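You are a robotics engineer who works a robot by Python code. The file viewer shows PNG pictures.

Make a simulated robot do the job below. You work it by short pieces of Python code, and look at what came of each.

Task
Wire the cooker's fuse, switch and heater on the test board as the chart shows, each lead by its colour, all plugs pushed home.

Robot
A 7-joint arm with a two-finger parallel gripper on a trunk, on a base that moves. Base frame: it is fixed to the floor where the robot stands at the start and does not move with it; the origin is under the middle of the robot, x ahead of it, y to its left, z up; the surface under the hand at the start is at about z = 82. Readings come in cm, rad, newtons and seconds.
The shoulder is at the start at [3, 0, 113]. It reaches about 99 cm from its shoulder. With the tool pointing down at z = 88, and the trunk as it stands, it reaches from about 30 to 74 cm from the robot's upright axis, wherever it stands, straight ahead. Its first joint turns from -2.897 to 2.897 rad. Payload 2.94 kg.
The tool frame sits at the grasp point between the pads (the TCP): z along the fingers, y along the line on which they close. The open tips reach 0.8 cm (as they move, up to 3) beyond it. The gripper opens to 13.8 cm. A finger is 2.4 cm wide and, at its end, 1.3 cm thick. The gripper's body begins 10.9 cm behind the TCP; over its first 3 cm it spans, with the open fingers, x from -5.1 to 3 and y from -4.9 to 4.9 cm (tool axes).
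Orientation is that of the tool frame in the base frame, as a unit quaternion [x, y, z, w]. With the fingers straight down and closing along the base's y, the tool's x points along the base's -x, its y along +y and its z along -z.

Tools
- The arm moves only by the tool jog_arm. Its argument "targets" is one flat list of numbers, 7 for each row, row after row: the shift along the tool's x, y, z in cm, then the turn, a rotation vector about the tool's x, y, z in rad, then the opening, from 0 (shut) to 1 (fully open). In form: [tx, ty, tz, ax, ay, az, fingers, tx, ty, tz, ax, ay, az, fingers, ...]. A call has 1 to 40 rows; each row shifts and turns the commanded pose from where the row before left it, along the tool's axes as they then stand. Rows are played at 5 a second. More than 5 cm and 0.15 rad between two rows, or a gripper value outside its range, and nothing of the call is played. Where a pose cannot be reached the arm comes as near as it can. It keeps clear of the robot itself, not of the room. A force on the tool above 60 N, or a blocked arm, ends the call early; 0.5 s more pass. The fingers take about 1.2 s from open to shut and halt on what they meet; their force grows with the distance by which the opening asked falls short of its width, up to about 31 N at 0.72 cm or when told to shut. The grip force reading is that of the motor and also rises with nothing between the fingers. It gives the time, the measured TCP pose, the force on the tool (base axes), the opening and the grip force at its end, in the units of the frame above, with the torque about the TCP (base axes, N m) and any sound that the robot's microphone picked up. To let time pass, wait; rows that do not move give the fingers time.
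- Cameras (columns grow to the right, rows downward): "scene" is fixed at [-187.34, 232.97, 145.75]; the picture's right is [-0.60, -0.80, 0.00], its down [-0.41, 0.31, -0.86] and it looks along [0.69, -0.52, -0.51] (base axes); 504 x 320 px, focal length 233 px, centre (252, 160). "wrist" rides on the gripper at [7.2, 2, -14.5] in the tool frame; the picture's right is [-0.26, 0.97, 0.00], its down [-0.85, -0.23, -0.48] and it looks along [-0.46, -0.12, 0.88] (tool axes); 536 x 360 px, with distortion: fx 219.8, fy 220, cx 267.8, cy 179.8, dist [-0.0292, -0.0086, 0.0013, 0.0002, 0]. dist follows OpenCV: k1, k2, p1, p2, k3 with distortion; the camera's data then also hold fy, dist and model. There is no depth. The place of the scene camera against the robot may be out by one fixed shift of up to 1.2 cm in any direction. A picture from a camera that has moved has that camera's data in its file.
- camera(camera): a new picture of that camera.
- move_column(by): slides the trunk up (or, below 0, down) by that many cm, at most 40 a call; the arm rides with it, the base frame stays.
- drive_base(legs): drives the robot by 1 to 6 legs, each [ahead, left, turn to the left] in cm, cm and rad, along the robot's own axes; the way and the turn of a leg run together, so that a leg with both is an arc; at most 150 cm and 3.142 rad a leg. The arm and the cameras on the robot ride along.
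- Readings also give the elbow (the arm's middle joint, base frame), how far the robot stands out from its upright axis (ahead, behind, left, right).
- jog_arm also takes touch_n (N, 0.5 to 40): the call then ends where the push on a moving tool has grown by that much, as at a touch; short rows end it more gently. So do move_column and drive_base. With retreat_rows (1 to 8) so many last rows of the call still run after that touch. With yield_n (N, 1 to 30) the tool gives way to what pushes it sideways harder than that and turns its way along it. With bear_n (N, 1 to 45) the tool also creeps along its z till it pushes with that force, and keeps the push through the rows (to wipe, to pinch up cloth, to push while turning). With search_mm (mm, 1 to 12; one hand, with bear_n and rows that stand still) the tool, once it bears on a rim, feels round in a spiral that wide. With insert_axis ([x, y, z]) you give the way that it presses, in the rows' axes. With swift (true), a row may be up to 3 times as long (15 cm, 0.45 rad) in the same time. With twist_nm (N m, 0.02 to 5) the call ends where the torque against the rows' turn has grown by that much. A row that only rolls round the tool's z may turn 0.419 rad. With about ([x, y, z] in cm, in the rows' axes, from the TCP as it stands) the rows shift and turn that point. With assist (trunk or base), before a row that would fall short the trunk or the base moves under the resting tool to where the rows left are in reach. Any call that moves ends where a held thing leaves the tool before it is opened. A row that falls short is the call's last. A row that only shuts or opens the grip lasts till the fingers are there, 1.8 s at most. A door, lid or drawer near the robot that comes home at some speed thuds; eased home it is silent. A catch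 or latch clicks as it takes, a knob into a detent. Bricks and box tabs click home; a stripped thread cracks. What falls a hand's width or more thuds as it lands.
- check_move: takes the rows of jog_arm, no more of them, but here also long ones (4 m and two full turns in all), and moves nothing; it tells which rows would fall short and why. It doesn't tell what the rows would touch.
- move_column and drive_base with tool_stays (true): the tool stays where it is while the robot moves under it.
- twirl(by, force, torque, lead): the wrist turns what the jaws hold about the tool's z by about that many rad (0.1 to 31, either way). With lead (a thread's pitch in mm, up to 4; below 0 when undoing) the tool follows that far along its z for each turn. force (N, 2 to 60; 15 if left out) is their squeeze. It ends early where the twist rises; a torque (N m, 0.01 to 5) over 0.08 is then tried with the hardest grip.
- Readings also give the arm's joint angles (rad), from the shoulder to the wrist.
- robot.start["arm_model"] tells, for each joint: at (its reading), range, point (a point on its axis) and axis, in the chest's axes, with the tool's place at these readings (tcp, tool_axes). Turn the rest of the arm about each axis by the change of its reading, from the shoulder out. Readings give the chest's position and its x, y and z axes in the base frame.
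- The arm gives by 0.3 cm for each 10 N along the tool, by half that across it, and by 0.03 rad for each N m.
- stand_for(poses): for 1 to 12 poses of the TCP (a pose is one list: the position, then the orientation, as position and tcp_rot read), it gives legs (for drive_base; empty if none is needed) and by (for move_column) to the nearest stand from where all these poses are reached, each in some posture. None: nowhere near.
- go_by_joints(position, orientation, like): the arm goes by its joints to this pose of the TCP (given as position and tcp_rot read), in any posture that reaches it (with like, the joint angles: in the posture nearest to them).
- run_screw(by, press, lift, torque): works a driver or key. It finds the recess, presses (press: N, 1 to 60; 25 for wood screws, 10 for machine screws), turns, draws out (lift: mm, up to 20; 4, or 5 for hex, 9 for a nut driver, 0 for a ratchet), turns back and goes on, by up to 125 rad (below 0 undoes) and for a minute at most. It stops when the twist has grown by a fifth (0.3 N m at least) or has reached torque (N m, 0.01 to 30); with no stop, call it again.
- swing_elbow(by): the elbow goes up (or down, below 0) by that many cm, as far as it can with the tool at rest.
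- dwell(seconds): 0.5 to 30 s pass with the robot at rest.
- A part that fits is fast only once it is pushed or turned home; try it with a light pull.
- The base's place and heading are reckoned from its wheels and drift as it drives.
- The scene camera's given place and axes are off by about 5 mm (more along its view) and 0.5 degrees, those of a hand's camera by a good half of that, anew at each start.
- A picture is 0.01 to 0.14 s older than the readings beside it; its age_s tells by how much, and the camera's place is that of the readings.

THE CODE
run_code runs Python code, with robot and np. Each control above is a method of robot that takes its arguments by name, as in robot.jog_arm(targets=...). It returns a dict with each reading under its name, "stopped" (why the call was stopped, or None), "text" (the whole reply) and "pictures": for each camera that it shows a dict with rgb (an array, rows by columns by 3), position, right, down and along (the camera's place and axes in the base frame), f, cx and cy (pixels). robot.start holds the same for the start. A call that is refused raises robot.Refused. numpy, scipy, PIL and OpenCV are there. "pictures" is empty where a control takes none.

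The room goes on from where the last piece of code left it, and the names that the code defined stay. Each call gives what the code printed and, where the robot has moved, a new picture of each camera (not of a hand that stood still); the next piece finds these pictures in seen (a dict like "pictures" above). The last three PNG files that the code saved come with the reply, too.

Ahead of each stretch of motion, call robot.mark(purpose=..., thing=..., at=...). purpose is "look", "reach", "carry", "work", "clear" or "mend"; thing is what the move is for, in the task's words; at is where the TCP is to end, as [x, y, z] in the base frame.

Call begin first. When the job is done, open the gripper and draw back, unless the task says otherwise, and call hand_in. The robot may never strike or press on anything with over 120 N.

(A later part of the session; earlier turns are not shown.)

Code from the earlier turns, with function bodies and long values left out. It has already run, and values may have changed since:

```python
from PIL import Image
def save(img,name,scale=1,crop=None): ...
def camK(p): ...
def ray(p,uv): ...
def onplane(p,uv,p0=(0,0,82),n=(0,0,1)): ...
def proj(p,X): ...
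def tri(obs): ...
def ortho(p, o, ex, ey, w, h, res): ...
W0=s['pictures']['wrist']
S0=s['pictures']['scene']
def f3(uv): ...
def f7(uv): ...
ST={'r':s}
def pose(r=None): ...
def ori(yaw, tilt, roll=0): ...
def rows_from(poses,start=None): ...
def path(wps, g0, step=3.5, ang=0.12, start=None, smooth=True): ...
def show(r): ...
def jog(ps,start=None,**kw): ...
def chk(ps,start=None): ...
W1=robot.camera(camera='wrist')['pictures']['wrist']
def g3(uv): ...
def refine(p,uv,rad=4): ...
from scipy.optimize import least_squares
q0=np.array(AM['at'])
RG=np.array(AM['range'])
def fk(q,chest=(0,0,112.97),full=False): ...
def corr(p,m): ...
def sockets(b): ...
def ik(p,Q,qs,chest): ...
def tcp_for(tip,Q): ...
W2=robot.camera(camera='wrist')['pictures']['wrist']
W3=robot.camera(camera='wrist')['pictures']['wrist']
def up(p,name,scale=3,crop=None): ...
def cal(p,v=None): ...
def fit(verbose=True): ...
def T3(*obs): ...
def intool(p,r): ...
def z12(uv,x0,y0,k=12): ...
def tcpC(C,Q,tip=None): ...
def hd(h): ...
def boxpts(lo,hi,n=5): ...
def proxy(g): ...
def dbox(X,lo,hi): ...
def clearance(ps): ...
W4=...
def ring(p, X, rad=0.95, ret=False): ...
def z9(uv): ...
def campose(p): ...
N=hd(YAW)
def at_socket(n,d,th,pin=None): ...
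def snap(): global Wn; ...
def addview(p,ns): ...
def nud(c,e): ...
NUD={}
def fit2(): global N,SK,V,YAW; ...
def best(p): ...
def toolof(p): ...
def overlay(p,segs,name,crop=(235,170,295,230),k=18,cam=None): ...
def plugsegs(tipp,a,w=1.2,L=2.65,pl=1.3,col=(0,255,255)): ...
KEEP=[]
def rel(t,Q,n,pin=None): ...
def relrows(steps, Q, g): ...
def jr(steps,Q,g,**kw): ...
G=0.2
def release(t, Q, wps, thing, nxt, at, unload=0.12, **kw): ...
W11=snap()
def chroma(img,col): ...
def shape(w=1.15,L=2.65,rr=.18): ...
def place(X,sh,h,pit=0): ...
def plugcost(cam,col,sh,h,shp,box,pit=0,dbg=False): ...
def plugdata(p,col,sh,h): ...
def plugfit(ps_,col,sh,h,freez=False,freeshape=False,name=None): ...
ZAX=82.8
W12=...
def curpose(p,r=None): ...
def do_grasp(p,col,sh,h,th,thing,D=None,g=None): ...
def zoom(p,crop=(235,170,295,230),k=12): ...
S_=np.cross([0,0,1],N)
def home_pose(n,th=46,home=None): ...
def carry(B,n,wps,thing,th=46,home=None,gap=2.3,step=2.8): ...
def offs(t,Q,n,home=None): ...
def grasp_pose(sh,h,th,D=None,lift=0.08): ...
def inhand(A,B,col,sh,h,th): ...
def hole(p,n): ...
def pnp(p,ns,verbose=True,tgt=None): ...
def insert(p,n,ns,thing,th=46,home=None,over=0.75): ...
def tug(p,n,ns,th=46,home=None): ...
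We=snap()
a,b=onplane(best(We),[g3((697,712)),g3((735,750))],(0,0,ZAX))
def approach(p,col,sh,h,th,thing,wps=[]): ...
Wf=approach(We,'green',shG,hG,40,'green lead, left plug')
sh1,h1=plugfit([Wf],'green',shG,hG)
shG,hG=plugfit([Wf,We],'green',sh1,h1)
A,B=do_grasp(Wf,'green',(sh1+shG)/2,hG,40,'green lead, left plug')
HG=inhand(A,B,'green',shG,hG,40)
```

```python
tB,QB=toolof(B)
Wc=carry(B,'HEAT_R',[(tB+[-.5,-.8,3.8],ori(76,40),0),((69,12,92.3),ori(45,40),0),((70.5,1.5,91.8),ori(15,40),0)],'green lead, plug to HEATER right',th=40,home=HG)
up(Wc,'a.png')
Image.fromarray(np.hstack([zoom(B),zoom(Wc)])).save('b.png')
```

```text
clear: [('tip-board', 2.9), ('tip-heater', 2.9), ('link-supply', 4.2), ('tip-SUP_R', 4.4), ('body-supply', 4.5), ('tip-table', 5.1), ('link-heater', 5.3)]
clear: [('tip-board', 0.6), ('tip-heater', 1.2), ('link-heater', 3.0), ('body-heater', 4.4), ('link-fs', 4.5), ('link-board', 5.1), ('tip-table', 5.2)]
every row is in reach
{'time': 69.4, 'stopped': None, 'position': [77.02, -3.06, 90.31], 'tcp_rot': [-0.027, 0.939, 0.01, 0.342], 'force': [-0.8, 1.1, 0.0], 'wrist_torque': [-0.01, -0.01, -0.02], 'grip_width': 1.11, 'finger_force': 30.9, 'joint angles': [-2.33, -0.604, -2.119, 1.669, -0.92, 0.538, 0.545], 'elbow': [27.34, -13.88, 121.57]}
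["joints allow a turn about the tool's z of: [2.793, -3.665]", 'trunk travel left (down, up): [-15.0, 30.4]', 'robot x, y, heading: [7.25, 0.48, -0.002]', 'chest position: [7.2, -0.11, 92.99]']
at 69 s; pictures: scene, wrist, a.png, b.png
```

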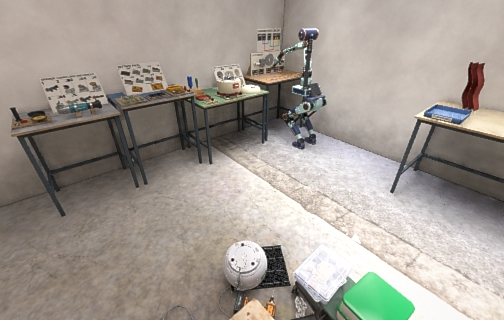

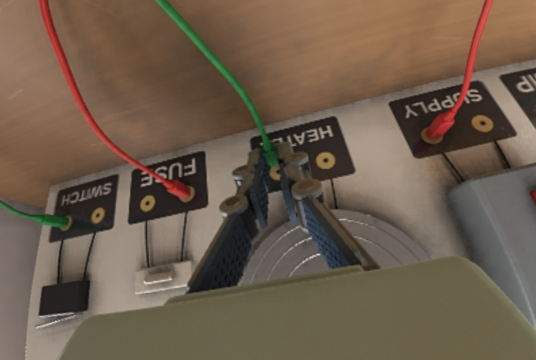

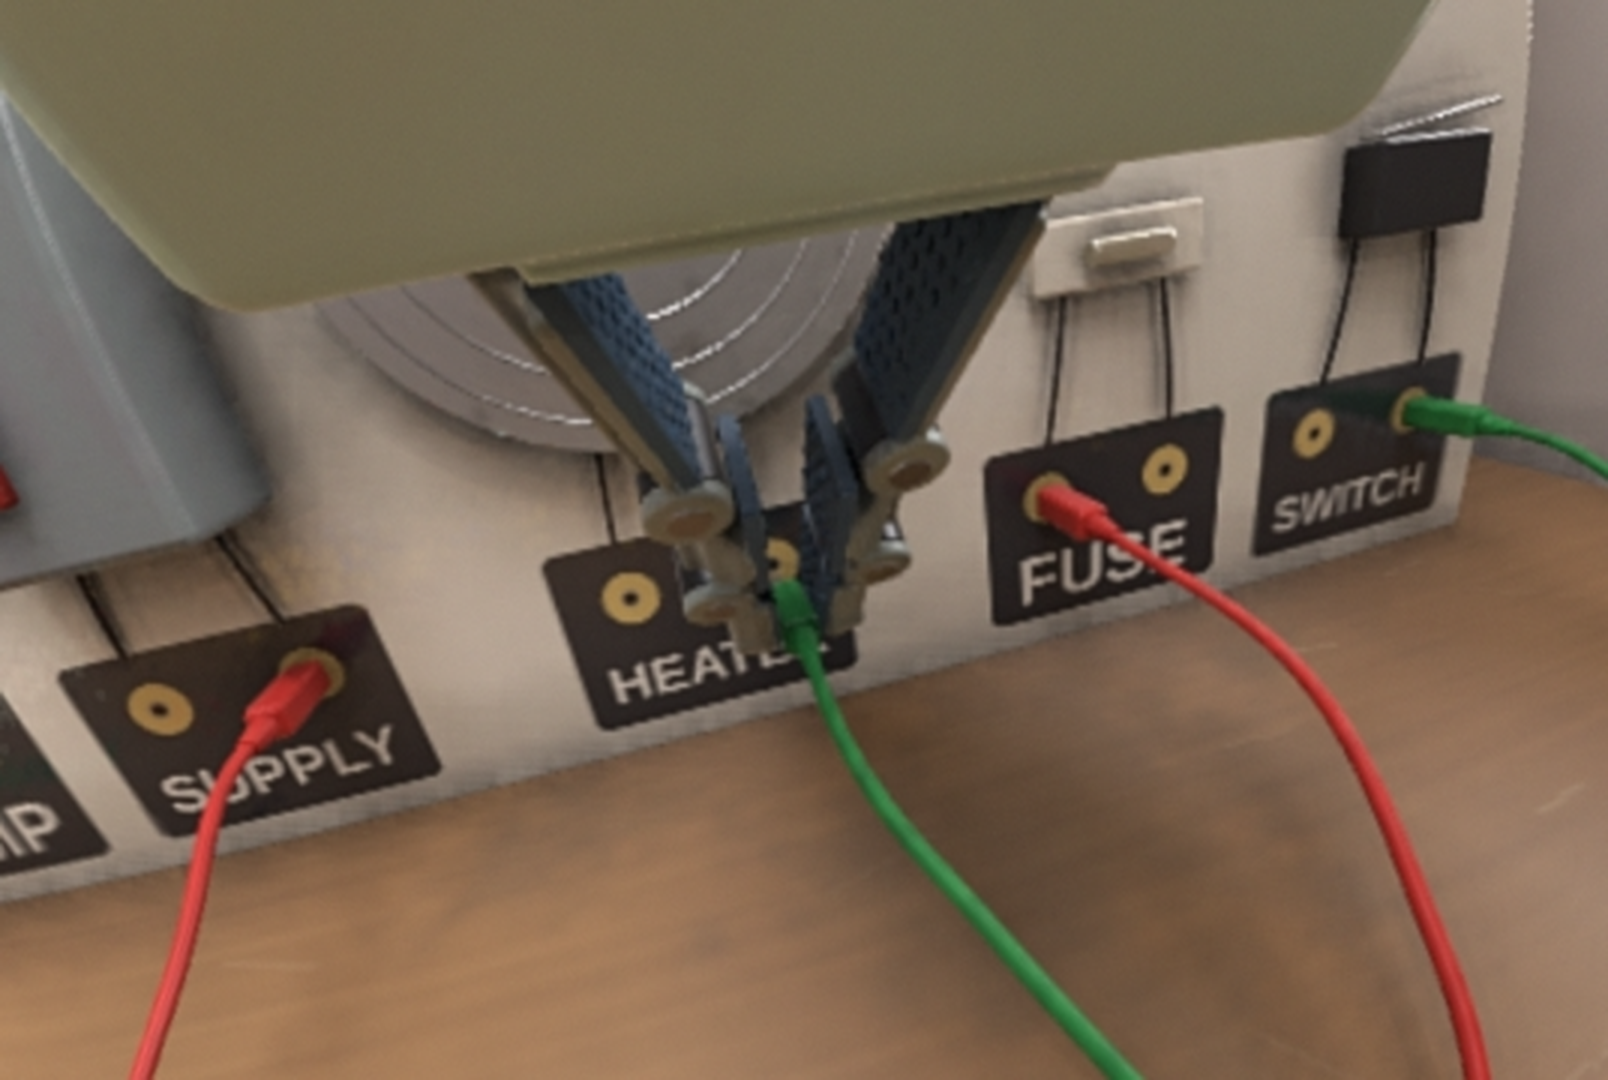

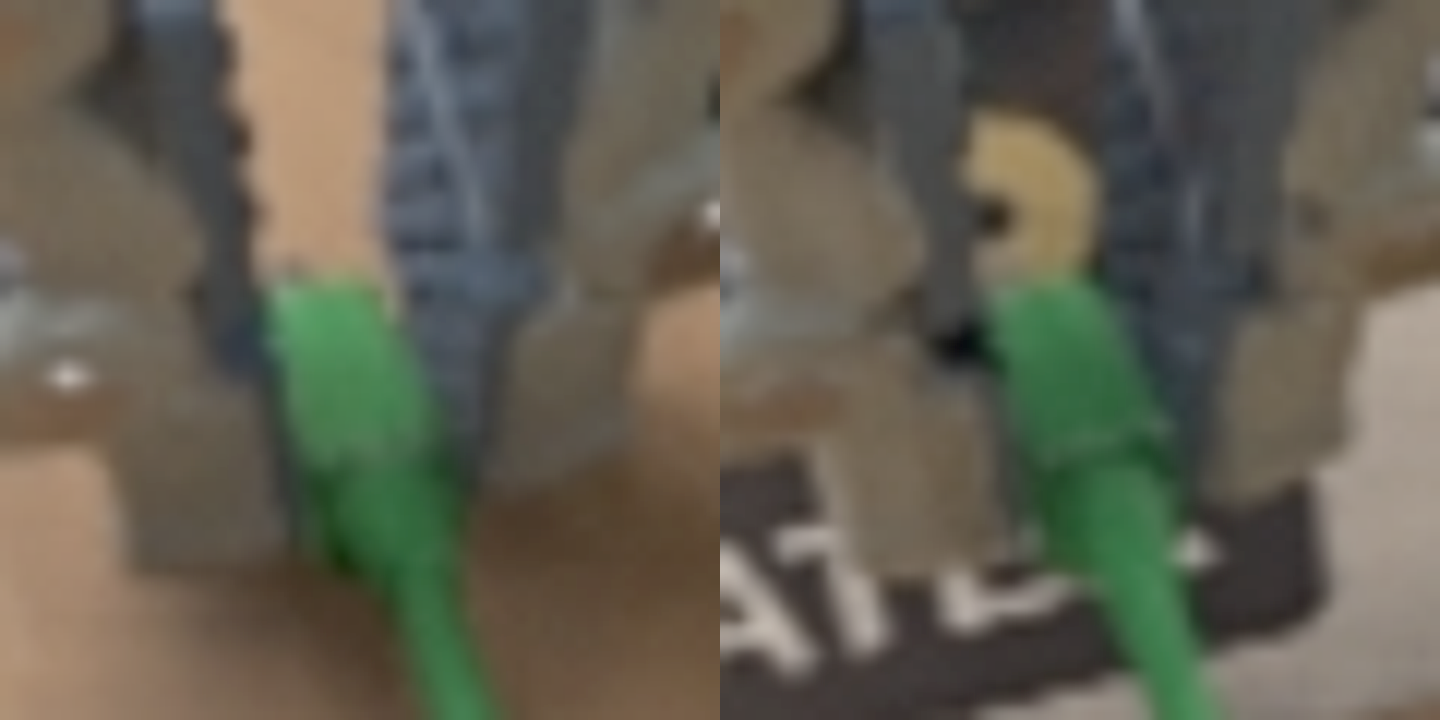

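```python
def insert(p,n,ns,thing,th=46,home=None,over=0.75,tgt=True):
    t,Q=pnp(p,ns,tgt=n if tgt else None);o=offs(t,Q,n,home);print('offset',o)
    Ph,Qh=home_pose(n,th,home)
    robot.mark(purpose='work',thing=thing,at=[float(x) for x in Ph])
    ps=[(Ph+d*N,Qh,0) for d in [min(-1.85,o[0]+.3),-1.6,-1.35,-1.1,-.85,-.6]]
    r=jog(ps,(t,Q),touch_n=12)
    q=snap();t,Q=pnp(q,ns);o=offs(t,Q,n,home);print('entered',o)
    if r['stopped'] and o[0]<-1.12: print('NOT IN?');return q,False
    F=np.array(r['force']);lat=(F@S_)*S_+[0,0,F[2]];lat=np.clip(lat*.03,-.12,.12)*(np.linalg.norm(lat)>1.5)
    tot=over+(-o[0] if r['stopped'] else .6)
    steps=np.array([.2,.25,.25,.2,.2,.15,.15,.1]);steps*=tot/steps.sum()
    r=jr([d*N+(lat if i==0 else 0) for i,d in enumerate(steps)],Qh,0,touch_n=20)
    q=snap();t,Q=pnp(q,ns);print('offset',offs(t,Q,n,home));return q,'snap' in r['text']
ns=['SUP_L','HEAT_L','FUSE_R','SW_L']
Wd,ok=insert(Wc,'HEAT_R',ns,'green lead, plug into HEATER right',40,HG,tgt=False)
if ok: Wd=tug(Wd,'HEAT_R',ns,40,HG)
Image.fromarray(np.hstack([zoom(Wc),zoom(Wd)])).save('b.png')
save(robot.camera(camera='scene')['pictures']['scene']['rgb'],'a.png',12,(235,10,325,100))
```

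```text
nudge [ 0.122 -0.084 -0.008] [-1.164 -0.172 -0.612] rms 0.07578256095471167
offset [-2.246  0.004 -0.096]
{'time': 70.9, 'stopped': None, 'position': [78.69, -3.16, 90.48], 'tcp_rot': [-0.03, 0.94, 0.01, 0.34], 'force': [-3.9, -0.4, 1.4], 'wrist_torque': [0.01, 0.06, -0.01], 'grip_width': 1.11, 'finger_force': 30.8, 'joint angles': [-2.365, -0.651, -2.122, 1.597, -0.925, 0.579, 0.517], 'elbow': [28.96, -14.09, 120.6]}
["joints allow a turn about the tool's z of: [2.793, -3.665]", 'trunk travel left (down, up): [-15.0, 30.4]', 'robot x, y, heading: [7.25, 0.48, -0.002]', 'chest position: [7.17, -0.12, 92.99]']
nudge [-0.136 -0.125  0.09 ] [-0.274 -0.081 -0.046] rms 0.061597299380759085
entered [-0.796 -0.013  0.033]
{'time': 72.7, 'stopped': None, 'position': [79.3, -3.26, 90.6], 'tcp_rot': [-0.03, 0.942, 0.01, 0.335], 'force': [-19.8, 0.4, 2.4], 'wrist_torque': [0.05, 0.34, 0.04], 'grip_width': 1.11, 'finger_force': 30.3, 'joint angles': [-2.389, -0.681, -2.124, 1.55, -0.922, 0.618, 0.499], 'elbow': [29.68, -14.47, 120.11]}
["joints allow a turn about the tool's z of: [2.793, -3.665]", 'trunk travel left (down, up): [-15.0, 30.4]', 'robot x, y, heading: [7.24, 0.48, -0.002]', 'chest position: [7.06, -0.02, 93.06]', 'heard: snap']
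nudge [-0.127 -0.089  0.102] [-0.158 -0.092 -0.916] rms 0.06041495652571888
offset [-0.052 -0.008  0.034]
{'time': 73.8, 'stopped': None, 'position': [79.3, -3.1, 90.51], 'tcp_rot': [-0.03, 0.939, 0.011, 0.344], 'force': [4.2, 0.6, -0.8], 'wrist_torque': [0.0, -0.09, 0.03], 'grip_width': 1.11, 'finger_force': 31.0, 'joint angles': [-2.375, -0.663, -2.126, 1.583, -0.935, 0.578, 0.518], 'elbow': [29.3, -14.24, 120.38]}
['mean force: [2.65, -0.04, -0.68]', "joints allow a turn about the tool's z of: [2.793, -3.665]", 'trunk travel left (down, up): [-15.0, 30.4]', 'robot x, y, heading: [7.26, 0.48, -0.002]', 'chest position: [7.3, -0.05, 92.91]']
nudge [-0.1   -0.018  0.047] [ 1.052  0.058 -0.356] rms 0.0700952982398585
after pull [-0.053 -0.004  0.021]
at 74 s; pictures: scene, wrist, b.png, a.png
```

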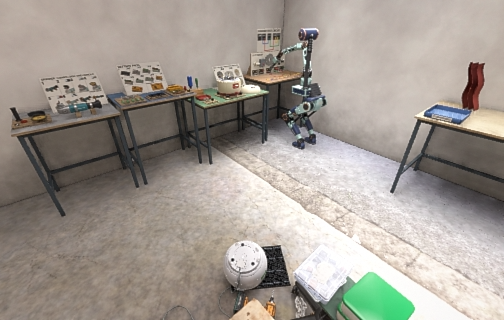

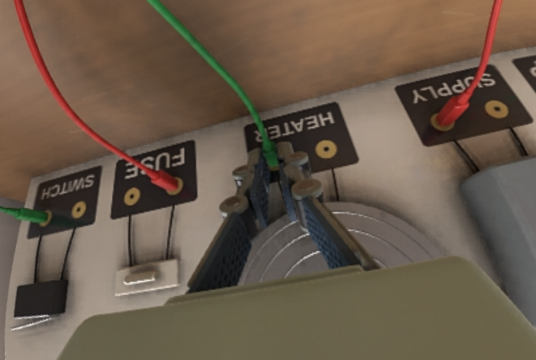

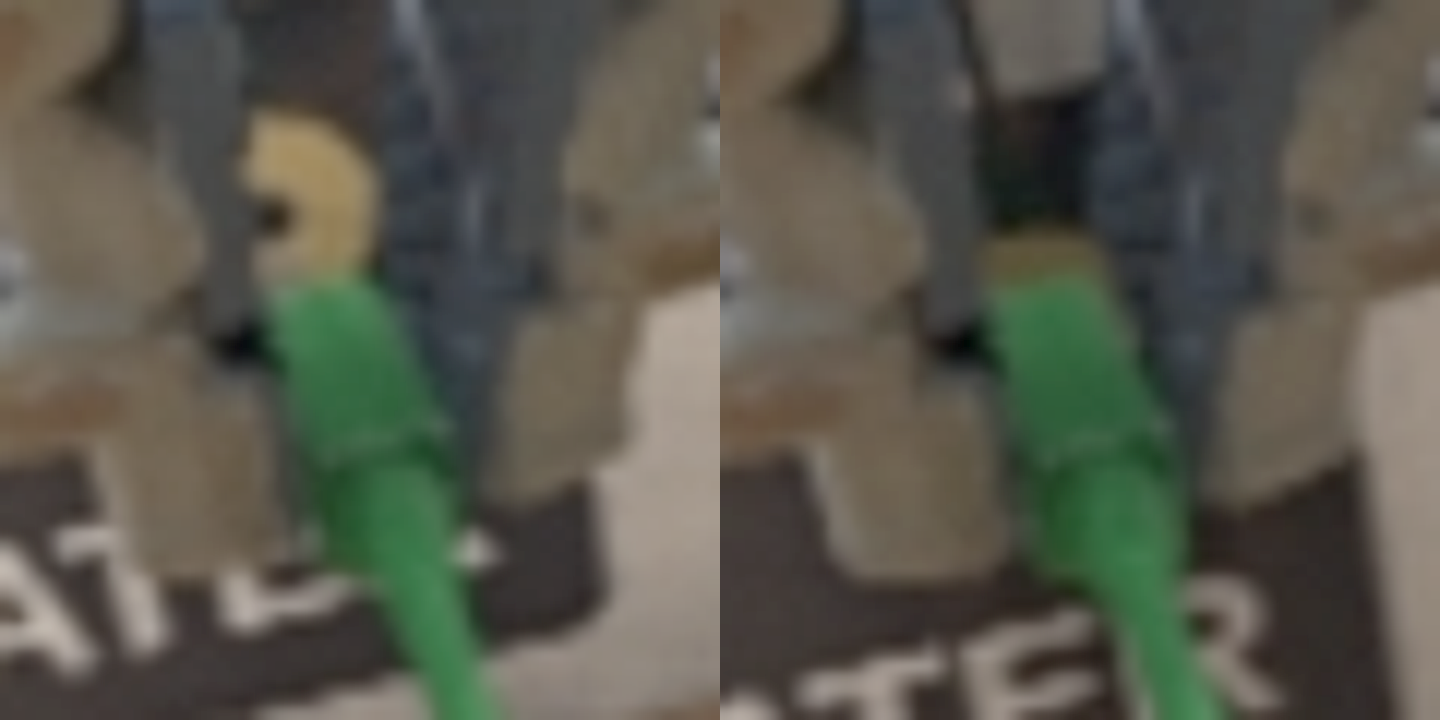

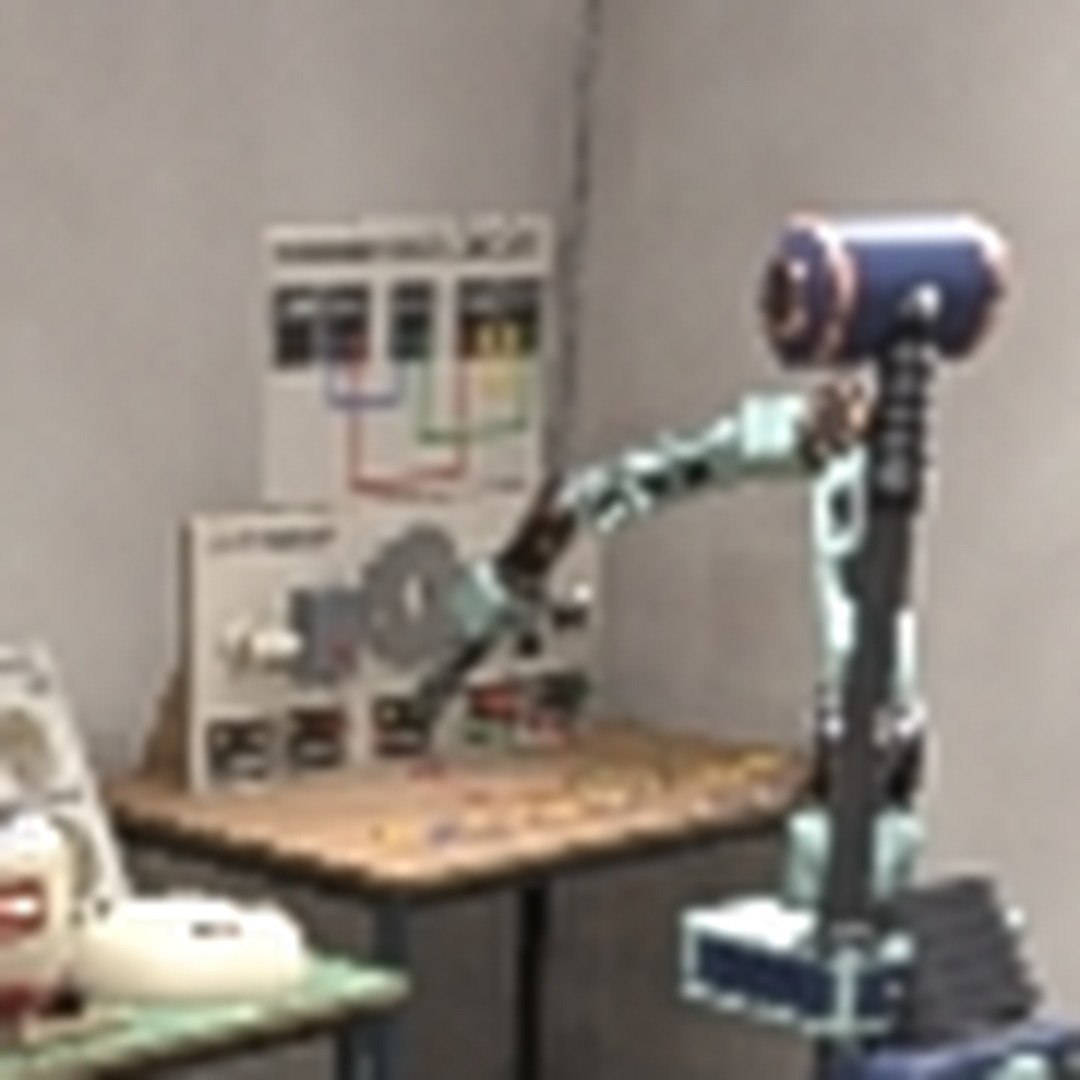

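```python
print('wall foot',onplane(best(W0),[f3((382,0)),f3((460,160)),f3((533,312))],(0,0,0)))
print('wall foot (scene)',onplane(S0,[(330,137),(400,158),(450,175),(503,197)],(0,0,0)))
Sn=robot.camera(camera='scene')['pictures']['scene']
q=np.array(ST['r']['joint angles']);pts=fk(q,np.array(ST['r']['chest position']),True)[2];print(pts)
f12=lambda uv:(np.array(uv)+.5)/12-.5+[235,10]
print((proj(Sn,pts)-[235,10]+.5)*12)
print('start elbow px',(proj(S0,fk(q0,full=True)[2])-[200,0]+.5)*7)
for nm,a in dict(capL=(775,290),capR=(1005,270),top=(890,215),bot=(890,365)).items():
    print(nm,onplane(Sn,f12(a),pts[3],Sn['along'])-pts[3])
for nm,a in dict(capL=(748,88),capR=(892,80),top=(820,38),bot=(820,128)).items():
    e=fk(q0,full=True)[2][3];print('start',nm,onplane(S0,f7(a),e,S0['along'])-e)
shYL,hYL=plugfit([We,Wf],'yellow',(50.6,31,82.8),93,name='a.png')
shYR,hYR=plugfit([W11,W12],'yellow',(54.2,-35.3,82.8),-87,name='b.png')
shBR,hBR=plugfit([W11,W0],'blue',(44,-39.3,82.8),-87)
shBL,hBL=plugfit([W4,W0],'blue',(46.4,26.5,82.8),93,name='c.png')
```

```text
wall foot [[-13.624 -49.35    0.   ]
 [ 12.864 -47.597   0.   ]
 [ 41.639 -46.232   0.   ]]
wall foot (scene) [[  -6.287  -47.088    0.   ]
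 [ -97.361  -65.513    0.   ]
 [-148.321  -70.819    0.   ]
 [-192.747  -67.095    0.   ]]
[[ 10.3    -0.05   78.91 ]
 [ 10.3    -0.05   92.91 ]
 [ 15.083  -4.658 101.421]
 [ 29.297 -14.306 120.18 ]
 [ 40.742 -12.064 119.118]
 [ 61.762  -4.231 111.175]
 [ 66.268  -3.939 105.826]]
[[859.139 899.26 ]
 [875.462 757.525]
 [880.254 657.541]
 [860.155 438.192]
 [762.678 442.811]
 [567.482 512.133]
 [535.161 560.465]]
start elbow px [[792.927 480.598]
 [804.233 390.185]
 [809.707 317.132]
 [802.576 135.897]
 [737.704 115.327]
 [606.28  125.931]
 [603.17  174.871]]
capL [[11.504  2.328 13.178]]
capR [[ -1.985 -17.361  14.963]]
top [[ 7.501 -9.578 19.87 ]]
bot [[ 1.175 -4.82   6.486]]
start capL [[8.006 4.439 6.307]]
start capR [[ -4.872 -13.73    7.371]]
start top [[ 4.46  -6.822 12.96 ]]
start bot [[-1.2   -2.564  0.984]]
yellow shoulder [50.665 29.619 82.8  ] heading 92.8 shape [1.02 2.7 ] cost 81.6
yellow shoulder [ 54.263 -35.124  82.8  ] heading -87.2 shape [1.02 2.7 ] cost 38.7
blue shoulder [ 43.795 -39.406  82.8  ] heading -93.3 shape [1.02 2.7 ] cost 40.4
blue shoulder [46.334 25.796 82.8  ] heading 91.5 shape [1.02 2.7 ] cost 8.2
at 74 s; pictures: a.png, b.png, c.png
```

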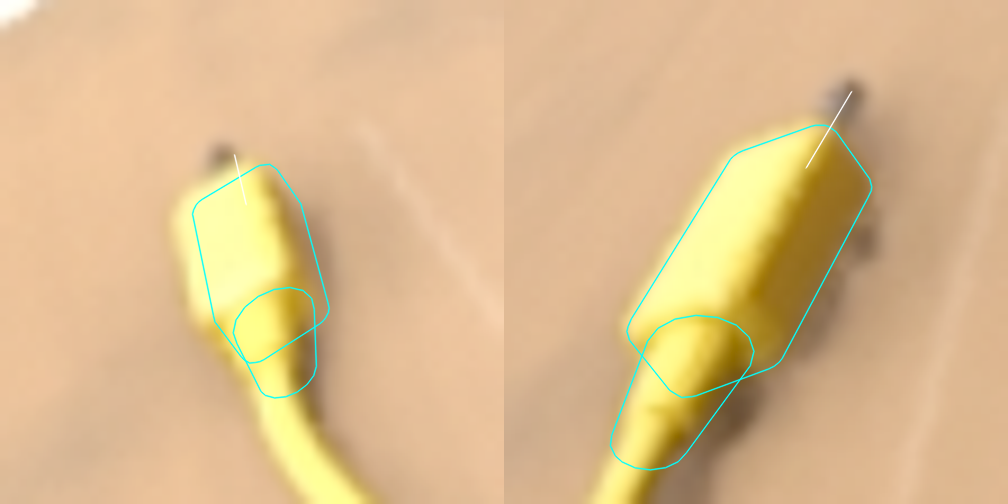

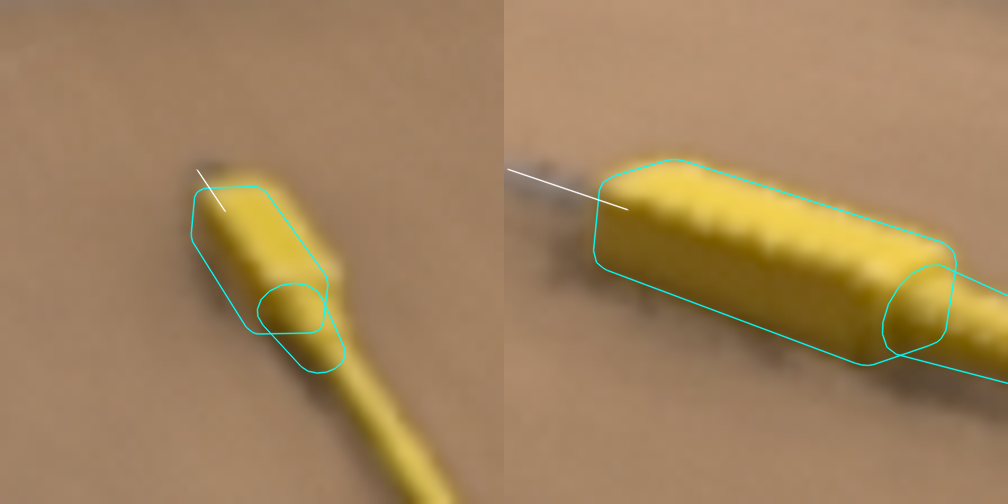

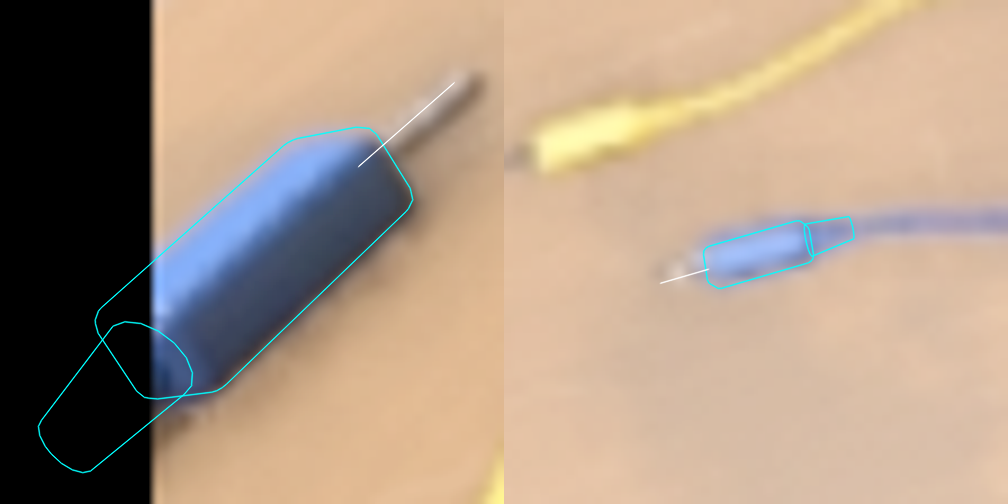

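```python
def chroma(img,col):
    R_,G_,B_=[img[...,i].astype(float)+3 for i in range(3)]
    return dict(red=(R_-G_)/(R_+G_),green=(G_-R_)/(R_+G_),yellow=(G_-(R_+B_)/2)/(R_+G_+B_),blue=(B_-R_)/(B_+R_+60))[col]
shYL,hYL=plugfit([We,Wf],'yellow',shYL,93,name='a.png')
shYR,hYR=plugfit([W11,W12],'yellow',shYR,-87,name='b.png')
chest=np.array([7.25,0,93.])
t,Q=toolof(Wd);back=t-4.5*Q.apply([0,0,1])-1.5*N
def ik2(p,Q,qs):
    o=least_squares(lambda q:np.r_[fk(q,chest)[0]-p,(fk(q,chest)[1]*Q.inv()).as_rotvec()*30,.05*(q-qs)],qs,bounds=(RG[:,0],RG[:,1]));return o.x
qa=ik2(back,Q,np.array(ST['r']['joint angles']));print(back,qa)
Pg,Qg=grasp_pose(shYL,hYL,42)
for dz in(6,):
    qb,e=ik(Pg+[0,0,dz],Qg,np.array([0,.5,0,1.5,0,.6,0]),chest);print(qb,e)
    pp=[]
    for u in np.linspace(0,1,11):
        a,Bq,pts=fk(qa+(qb-qa)*u,chest,True);pp.append((a,Bq,G));print(round(u,1),a,Bq.apply([0,0,1]),pts[3])
    clearance(pp)
```

```text
yellow shoulder [50.484 29.765 82.8  ] heading 93.7 shape [1.02 2.7 ] cost 24.3
yellow shoulder [ 54.141 -35.21   82.8  ] heading -88.0 shape [1.02 2.7 ] cost 28.3
[74.896 -3.372 93.985] [-2.209 -0.545 -1.993  1.695 -0.838  0.588  0.471]
[-0.198  0.221  0.005  1.924  0.856  1.069 -1.892] 1.536176527184059e-05
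0.0 [74.896 -3.372 93.985] [ 0.644  0.041 -0.764] [ 24.589 -14.102 123.054]
0.1 [71.861 -2.731 99.268] [ 0.654  0.083 -0.752] [ 20.437 -13.931 124.779]
0.2 [ 68.579  -0.917 103.22 ] [ 0.652  0.121 -0.748] [ 16.805 -12.644 126.24 ]
0.3 [ 65.362   1.928 105.494] [ 0.632  0.158 -0.759] [ 13.982 -10.471 127.412]
0.4 [ 62.44    5.498 105.943] [ 0.589  0.195 -0.784] [ 12.178  -7.718 128.277]
0.5 [ 59.896   9.412 104.677] [ 0.52   0.235 -0.821] [ 11.497  -4.738 128.83 ]
0.6 [ 57.669  13.331 102.059] [ 0.426  0.284 -0.859] [ 11.933  -1.894 129.074]
0.7 [55.636 17.05  98.668] [ 0.309  0.347 -0.885] [ 13.37    0.47  129.025]
0.8 [53.719 20.509 95.222] [ 0.181  0.432 -0.884] [ 15.597   2.069 128.706]
0.9 [51.988 23.731 92.462] [ 0.057  0.54  -0.84 ] [ 18.331   2.693 128.146]
1.0 [50.682 26.694 91.043] [-0.043  0.668 -0.743] [ 21.247   2.228 127.379]
clear: [('tip-heater', 3.0), ('tip-board', 5.1), ('tip-table', 5.8), ('tip-fs', 5.9), ('tip-FUSE_L', 6.8), ('link-heater', 7.5), ('link-fs', 8.1)]
at 74 s; pictures: a.png, b.png
```

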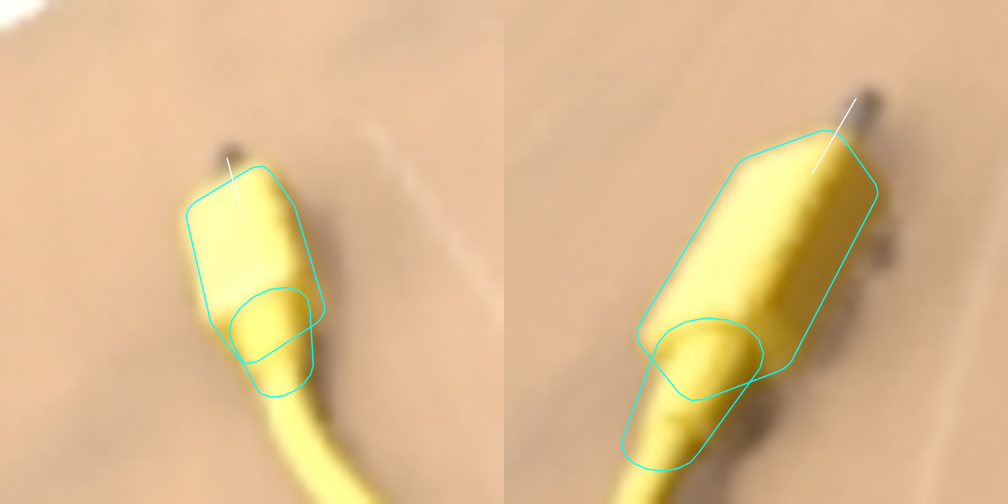

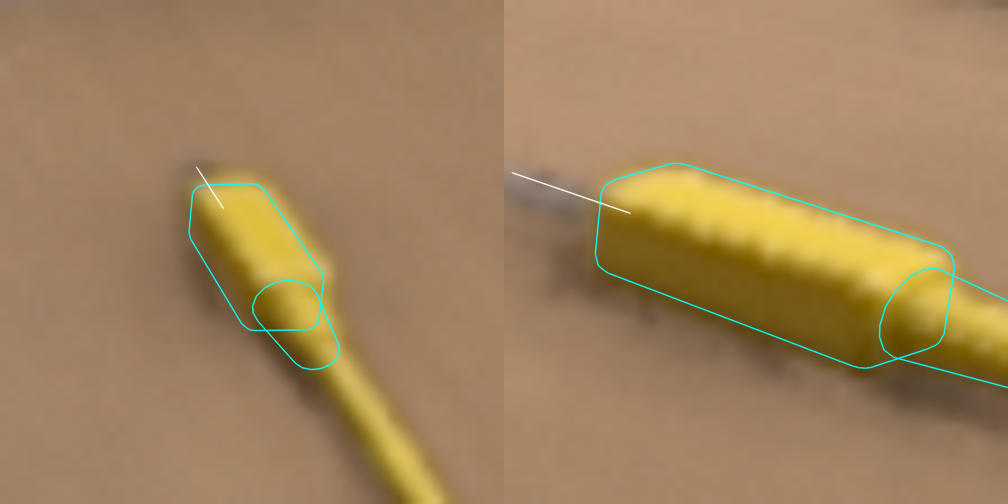

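```python
PLUGGED=['SUP_R','FUSE_L','SW_R','HEAT_R']
t1=t+.12*N
ps=[(t1,Q,0.17),(t1,Q,G),(t1-1.5*Q.apply([0,0,1])-.2*N,Q,G),(t1-3.5*Q.apply([0,0,1])-1*N,Q,G),(back,Q,G)]
robot.mark(purpose='clear',thing='green lead, plug in HEATER right',at=[float(x) for x in back])
r=jog(ps,(t,Q))
robot.mark(purpose='reach',thing='yellow lead, left plug',at=[float(x) for x in Pg])
r=robot.go_by_joints(position=[float(x) for x in Pg+[0,0,5.2]],orientation=[float(x) for x in Qg.as_quat()],like=[float(x) for x in qb]);ST['r']=r;show(r)
Wf=snap();KEEP.append(Wf)
sh1,h1=plugfit([Wf],'yellow',shYL,hYL,name='b.png');up(Wf,'a.png')
```

```text
{'time': 75.5, 'stopped': None, 'position': [74.76, -3.57, 94.04], 'tcp_rot': [-0.03, 0.939, 0.014, 0.341], 'force': [-0.3, -0.5, 0.8], 'wrist_torque': [-0.01, 0.0, 0.01], 'grip_width': 2.78, 'finger_force': 0.0, 'joint angles': [-2.201, -0.55, -1.984, 1.691, -0.831, 0.597, 0.464], 'elbow': [24.77, -14.19, 123.01]}
["joints allow a turn about the tool's z of: [2.967, -3.665]", 'trunk travel left (down, up): [-15.0, 30.4]', 'robot x, y, heading: [7.25, 0.48, -0.002]', 'chest position: [7.27, -0.05, 92.91]']
{'time': 80.0, 'stopped': None, 'position': [50.69, 26.85, 90.32], 'tcp_rot': [0.68, -0.64, -0.262, -0.244], 'force': [-0.1, -0.5, 0.1], 'wrist_torque': [-0.01, -0.01, 0.01], 'grip_width': 2.78, 'finger_force': 0.1, 'joint angles': [-0.22, 0.23, -0.019, 1.939, 0.873, 1.056, -1.911], 'elbow': [21.57, 2.42, 127.01]}
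['trunk travel left (down, up): [-15.0, 30.4]', 'robot x, y, heading: [7.25, 0.48, -0.002]', 'chest position: [7.26, -0.05, 92.94]']
yellow shoulder [50.357 29.917 82.8  ] heading 93.6 shape [1.02 2.7 ] cost 5.3
at 80 s; pictures: scene, wrist, b.png, a.png
```

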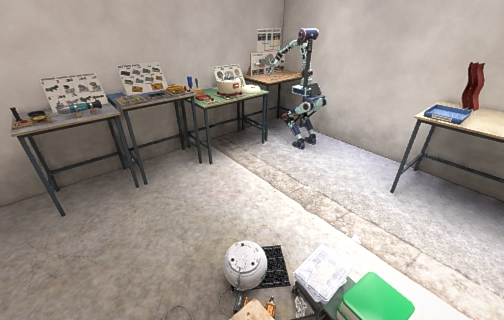

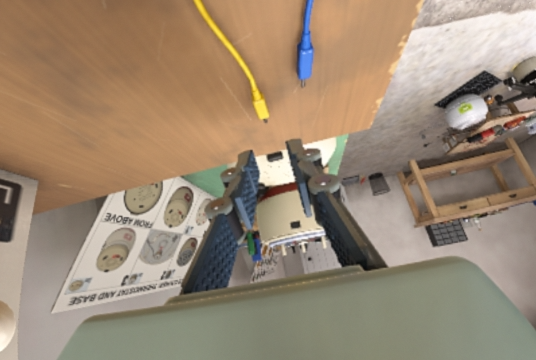

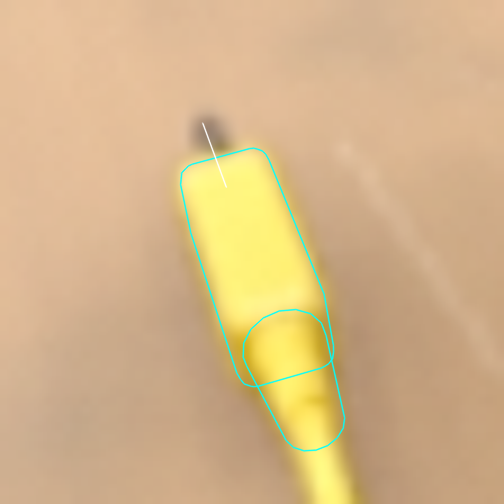

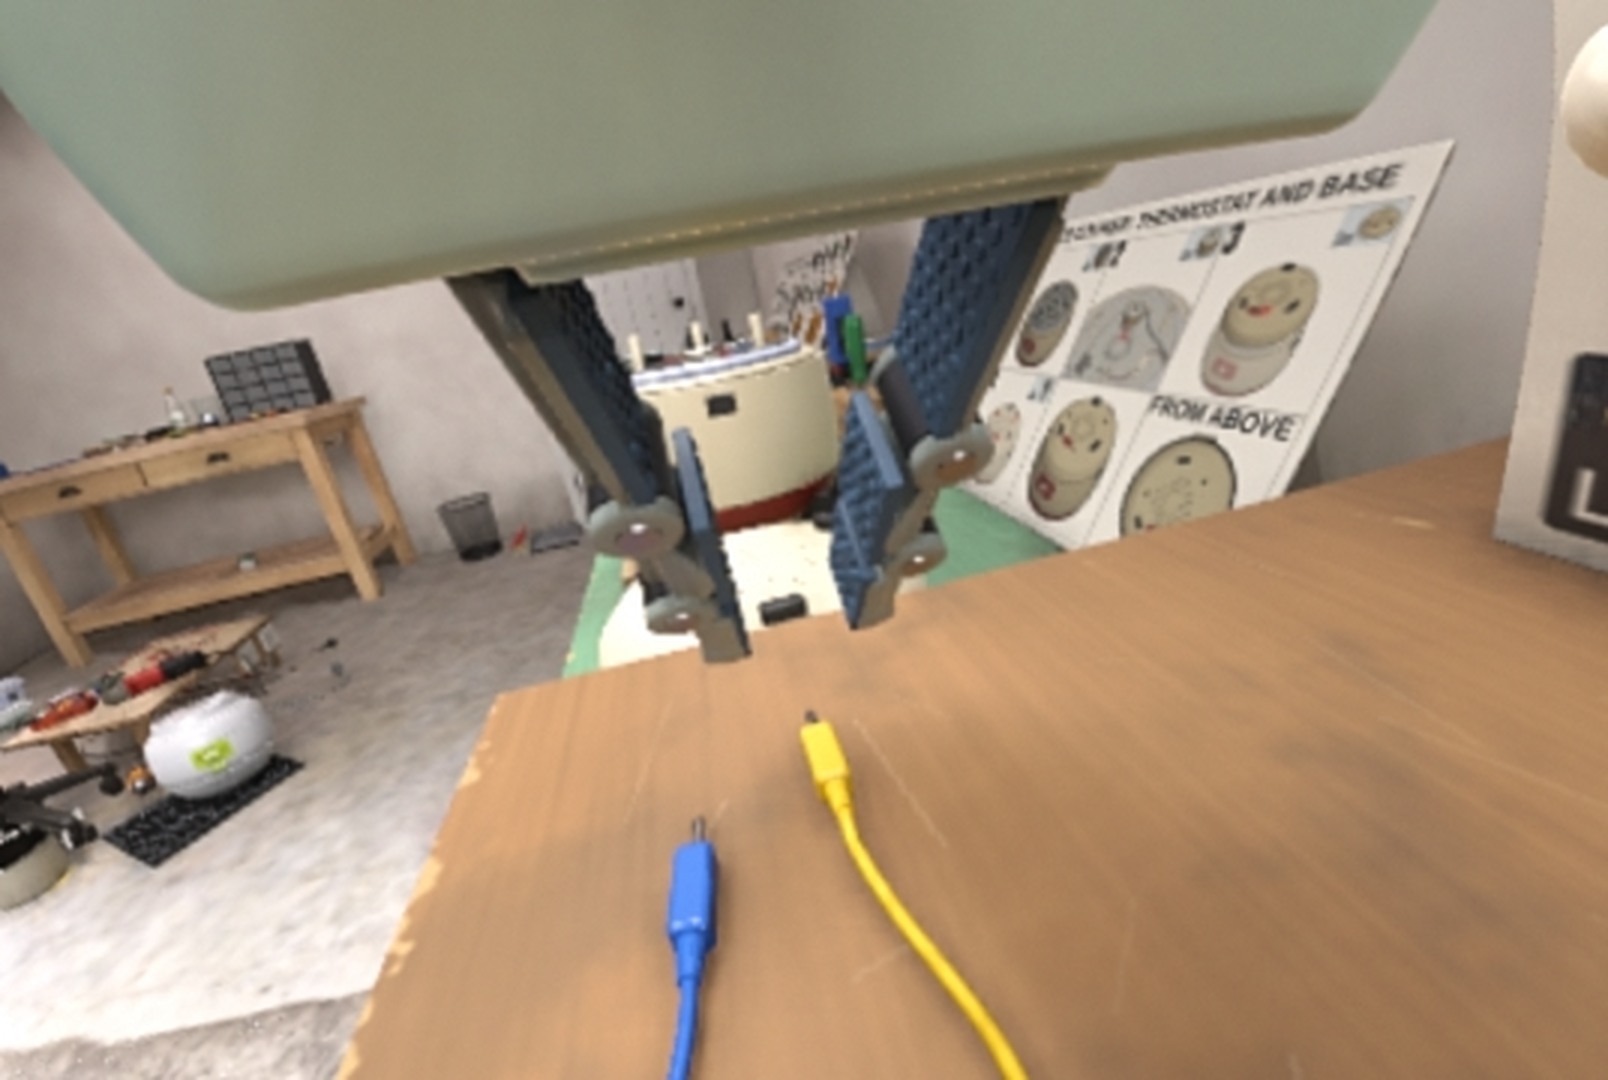

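```python
def avgnud(p,r=None):
    r=r or ST['r'];NUD[id(p)]=np.r_[(np.array(r['position'])-campose(p)[0])/2,0,0,0];KEEP.append(p)
avgnud(Wf);sh1,h1=plugfit([Wf],'yellow',sh1,h1)
shBL,hBL=plugfit([Wf],'blue',shBL,hBL)
A,B=do_grasp(Wf,'yellow',sh1,h1,42,'yellow lead, left plug')
avgnud(A);avgnud(B)
HY=inhand(A,B,'yellow',sh1,h1,42)
Image.fromarray(np.hstack([zoom(A),zoom(B)])).save('a.png')
```

```text
yellow shoulder [50.496 29.96  82.8  ] heading 93.6 shape [1.02 2.7 ] cost 5.3
blue shoulder [46.421 25.957 82.8  ] heading 88.3 shape [1.02 2.7 ] cost 9.3
{'time': 82.7, 'stopped': None, 'position': [50.86, 26.55, 84.93], 'tcp_rot': [0.68, -0.639, -0.262, -0.245], 'force': [0.2, 0.2, 2.3], 'wrist_torque': [0.06, -0.01, 0.0], 'grip_width': 2.78, 'finger_force': 0.1, 'joint angles': [-0.202, 0.314, 0.0, 1.997, 0.939, 0.965, -2.042], 'elbow': [24.42, 3.11, 125.94]}
["joints allow a turn about the tool's z of: [5.061, -1.047]", 'trunk travel left (down, up): [-15.0, 30.4]', 'robot x, y, heading: [7.25, 0.48, -0.002]', 'chest position: [7.25, -0.06, 92.95]']
at [50.711 26.749 84.908] aim [50.691 26.889 85.043]
{'time': 83.7, 'stopped': None, 'position': [50.89, 26.56, 84.89], 'tcp_rot': [0.683, -0.636, -0.263, -0.244], 'force': [0.6, 0.7, 0.9], 'wrist_torque': [0.06, 0.03, -0.03], 'grip_width': 1.14, 'finger_force': 30.9, 'joint angles': [-0.199, 0.319, 0.002, 1.991, 0.935, 0.97, -2.049], 'elbow': [24.64, 2.98, 126.21]}
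['mean force: [-0.34, -0.05, 1.67]', "joints allow a turn about the tool's z of: [5.061, -1.047]", 'trunk travel left (down, up): [-15.0, 30.4]', 'robot x, y, heading: [7.25, 0.48, -0.002]', 'chest position: [7.26, -0.05, 92.94]']
at [50.726 26.885 84.947]
yellow shoulder [50.597 29.517 82.8  ] heading 93.6 shape [1.02 2.7 ] cost 4.7
in hand (along,side,up): from picture [ 2.87   0.022 -2.099] from poses [ 3.368  0.136 -2.094]
home [ 3.199 -0.035 -2.157]
at 84 s; pictures: scene, wrist, c.png, a.png
```

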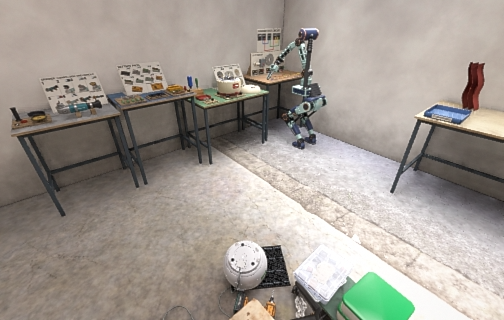

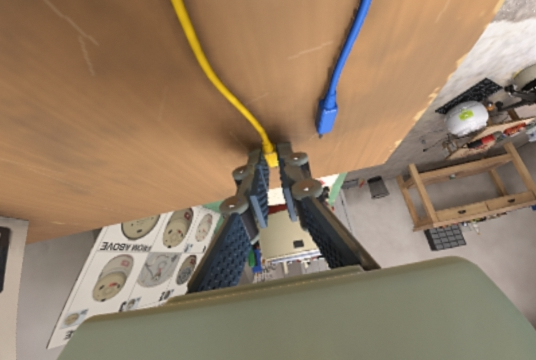

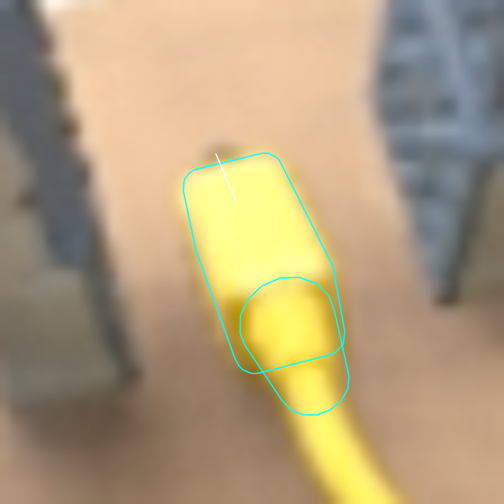

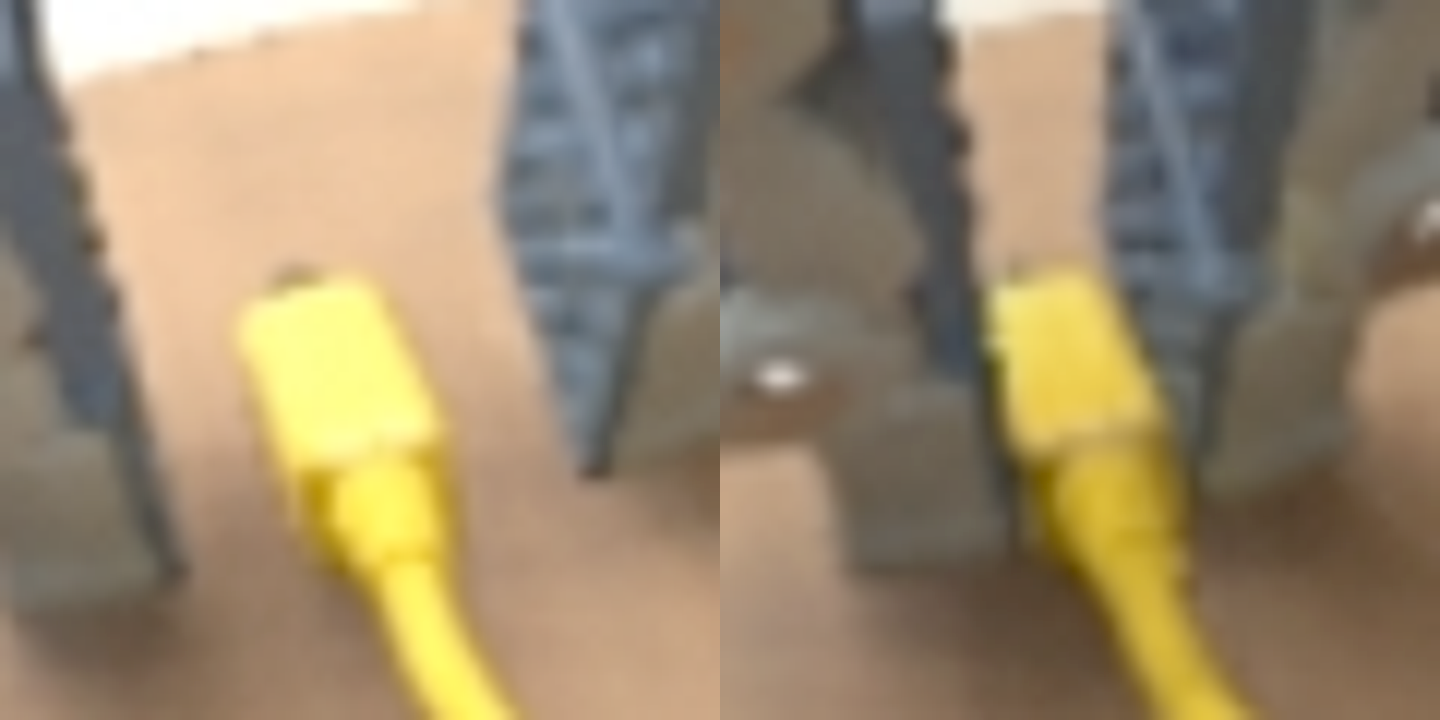

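```python
HY=ori(0,42).inv().apply([3.12,-.035,-2.22])
tB,QB=toolof(B)
Wc=carry(B,'FUSE_R',[(tB+[.3,-1,4],ori(88,42),0),((58,8,93.5),ori(48,42),0),((68,-14.5,93),ori(10,42),0)],'yellow lead, plug to FUSE right',th=42,home=HY,step=3.6)
up(Wc,'a.png')
Image.fromarray(np.hstack([zoom(B),zoom(Wc)])).save('b.png')
```

```text
clear: [('tip-FUSE_L', 2.8), ('tip-board', 2.9), ('tip-fs', 3.3), ('tip-table', 5.1), ('link-fs', 5.5), ('link-FUSE_L', 6.1), ('link-board', 7.6)]
clear: [('tip-board', 0.6), ('tip-fs', 1.6), ('tip-FUSE_L', 2.1), ('link-fs', 3.2), ('link-FUSE_L', 4.6), ('tip-table', 5.1), ('link-board', 5.3)]
every row is in reach
{'time': 87.6, 'stopped': None, 'position': [77.87, -18.34, 90.29], 'tcp_rot': [-0.029, 0.934, 0.008, 0.357], 'force': [-0.1, -0.3, 0.7], 'wrist_torque': [0.01, 0.0, -0.03], 'grip_width': 1.14, 'finger_force': 31.0, 'joint angles': [0.11, 0.52, -0.365, 1.534, 0.894, 0.592, -1.059], 'elbow': [30.45, -3.37, 122.49]}
["joints allow a turn about the tool's z of: [4.189, -3.316]", 'trunk travel left (down, up): [-15.0, 30.4]', 'robot x, y, heading: [7.25, 0.48, -0.002]', 'chest position: [7.25, -0.05, 92.94]']
at 88 s; pictures: scene, wrist, a.png, b.png
```

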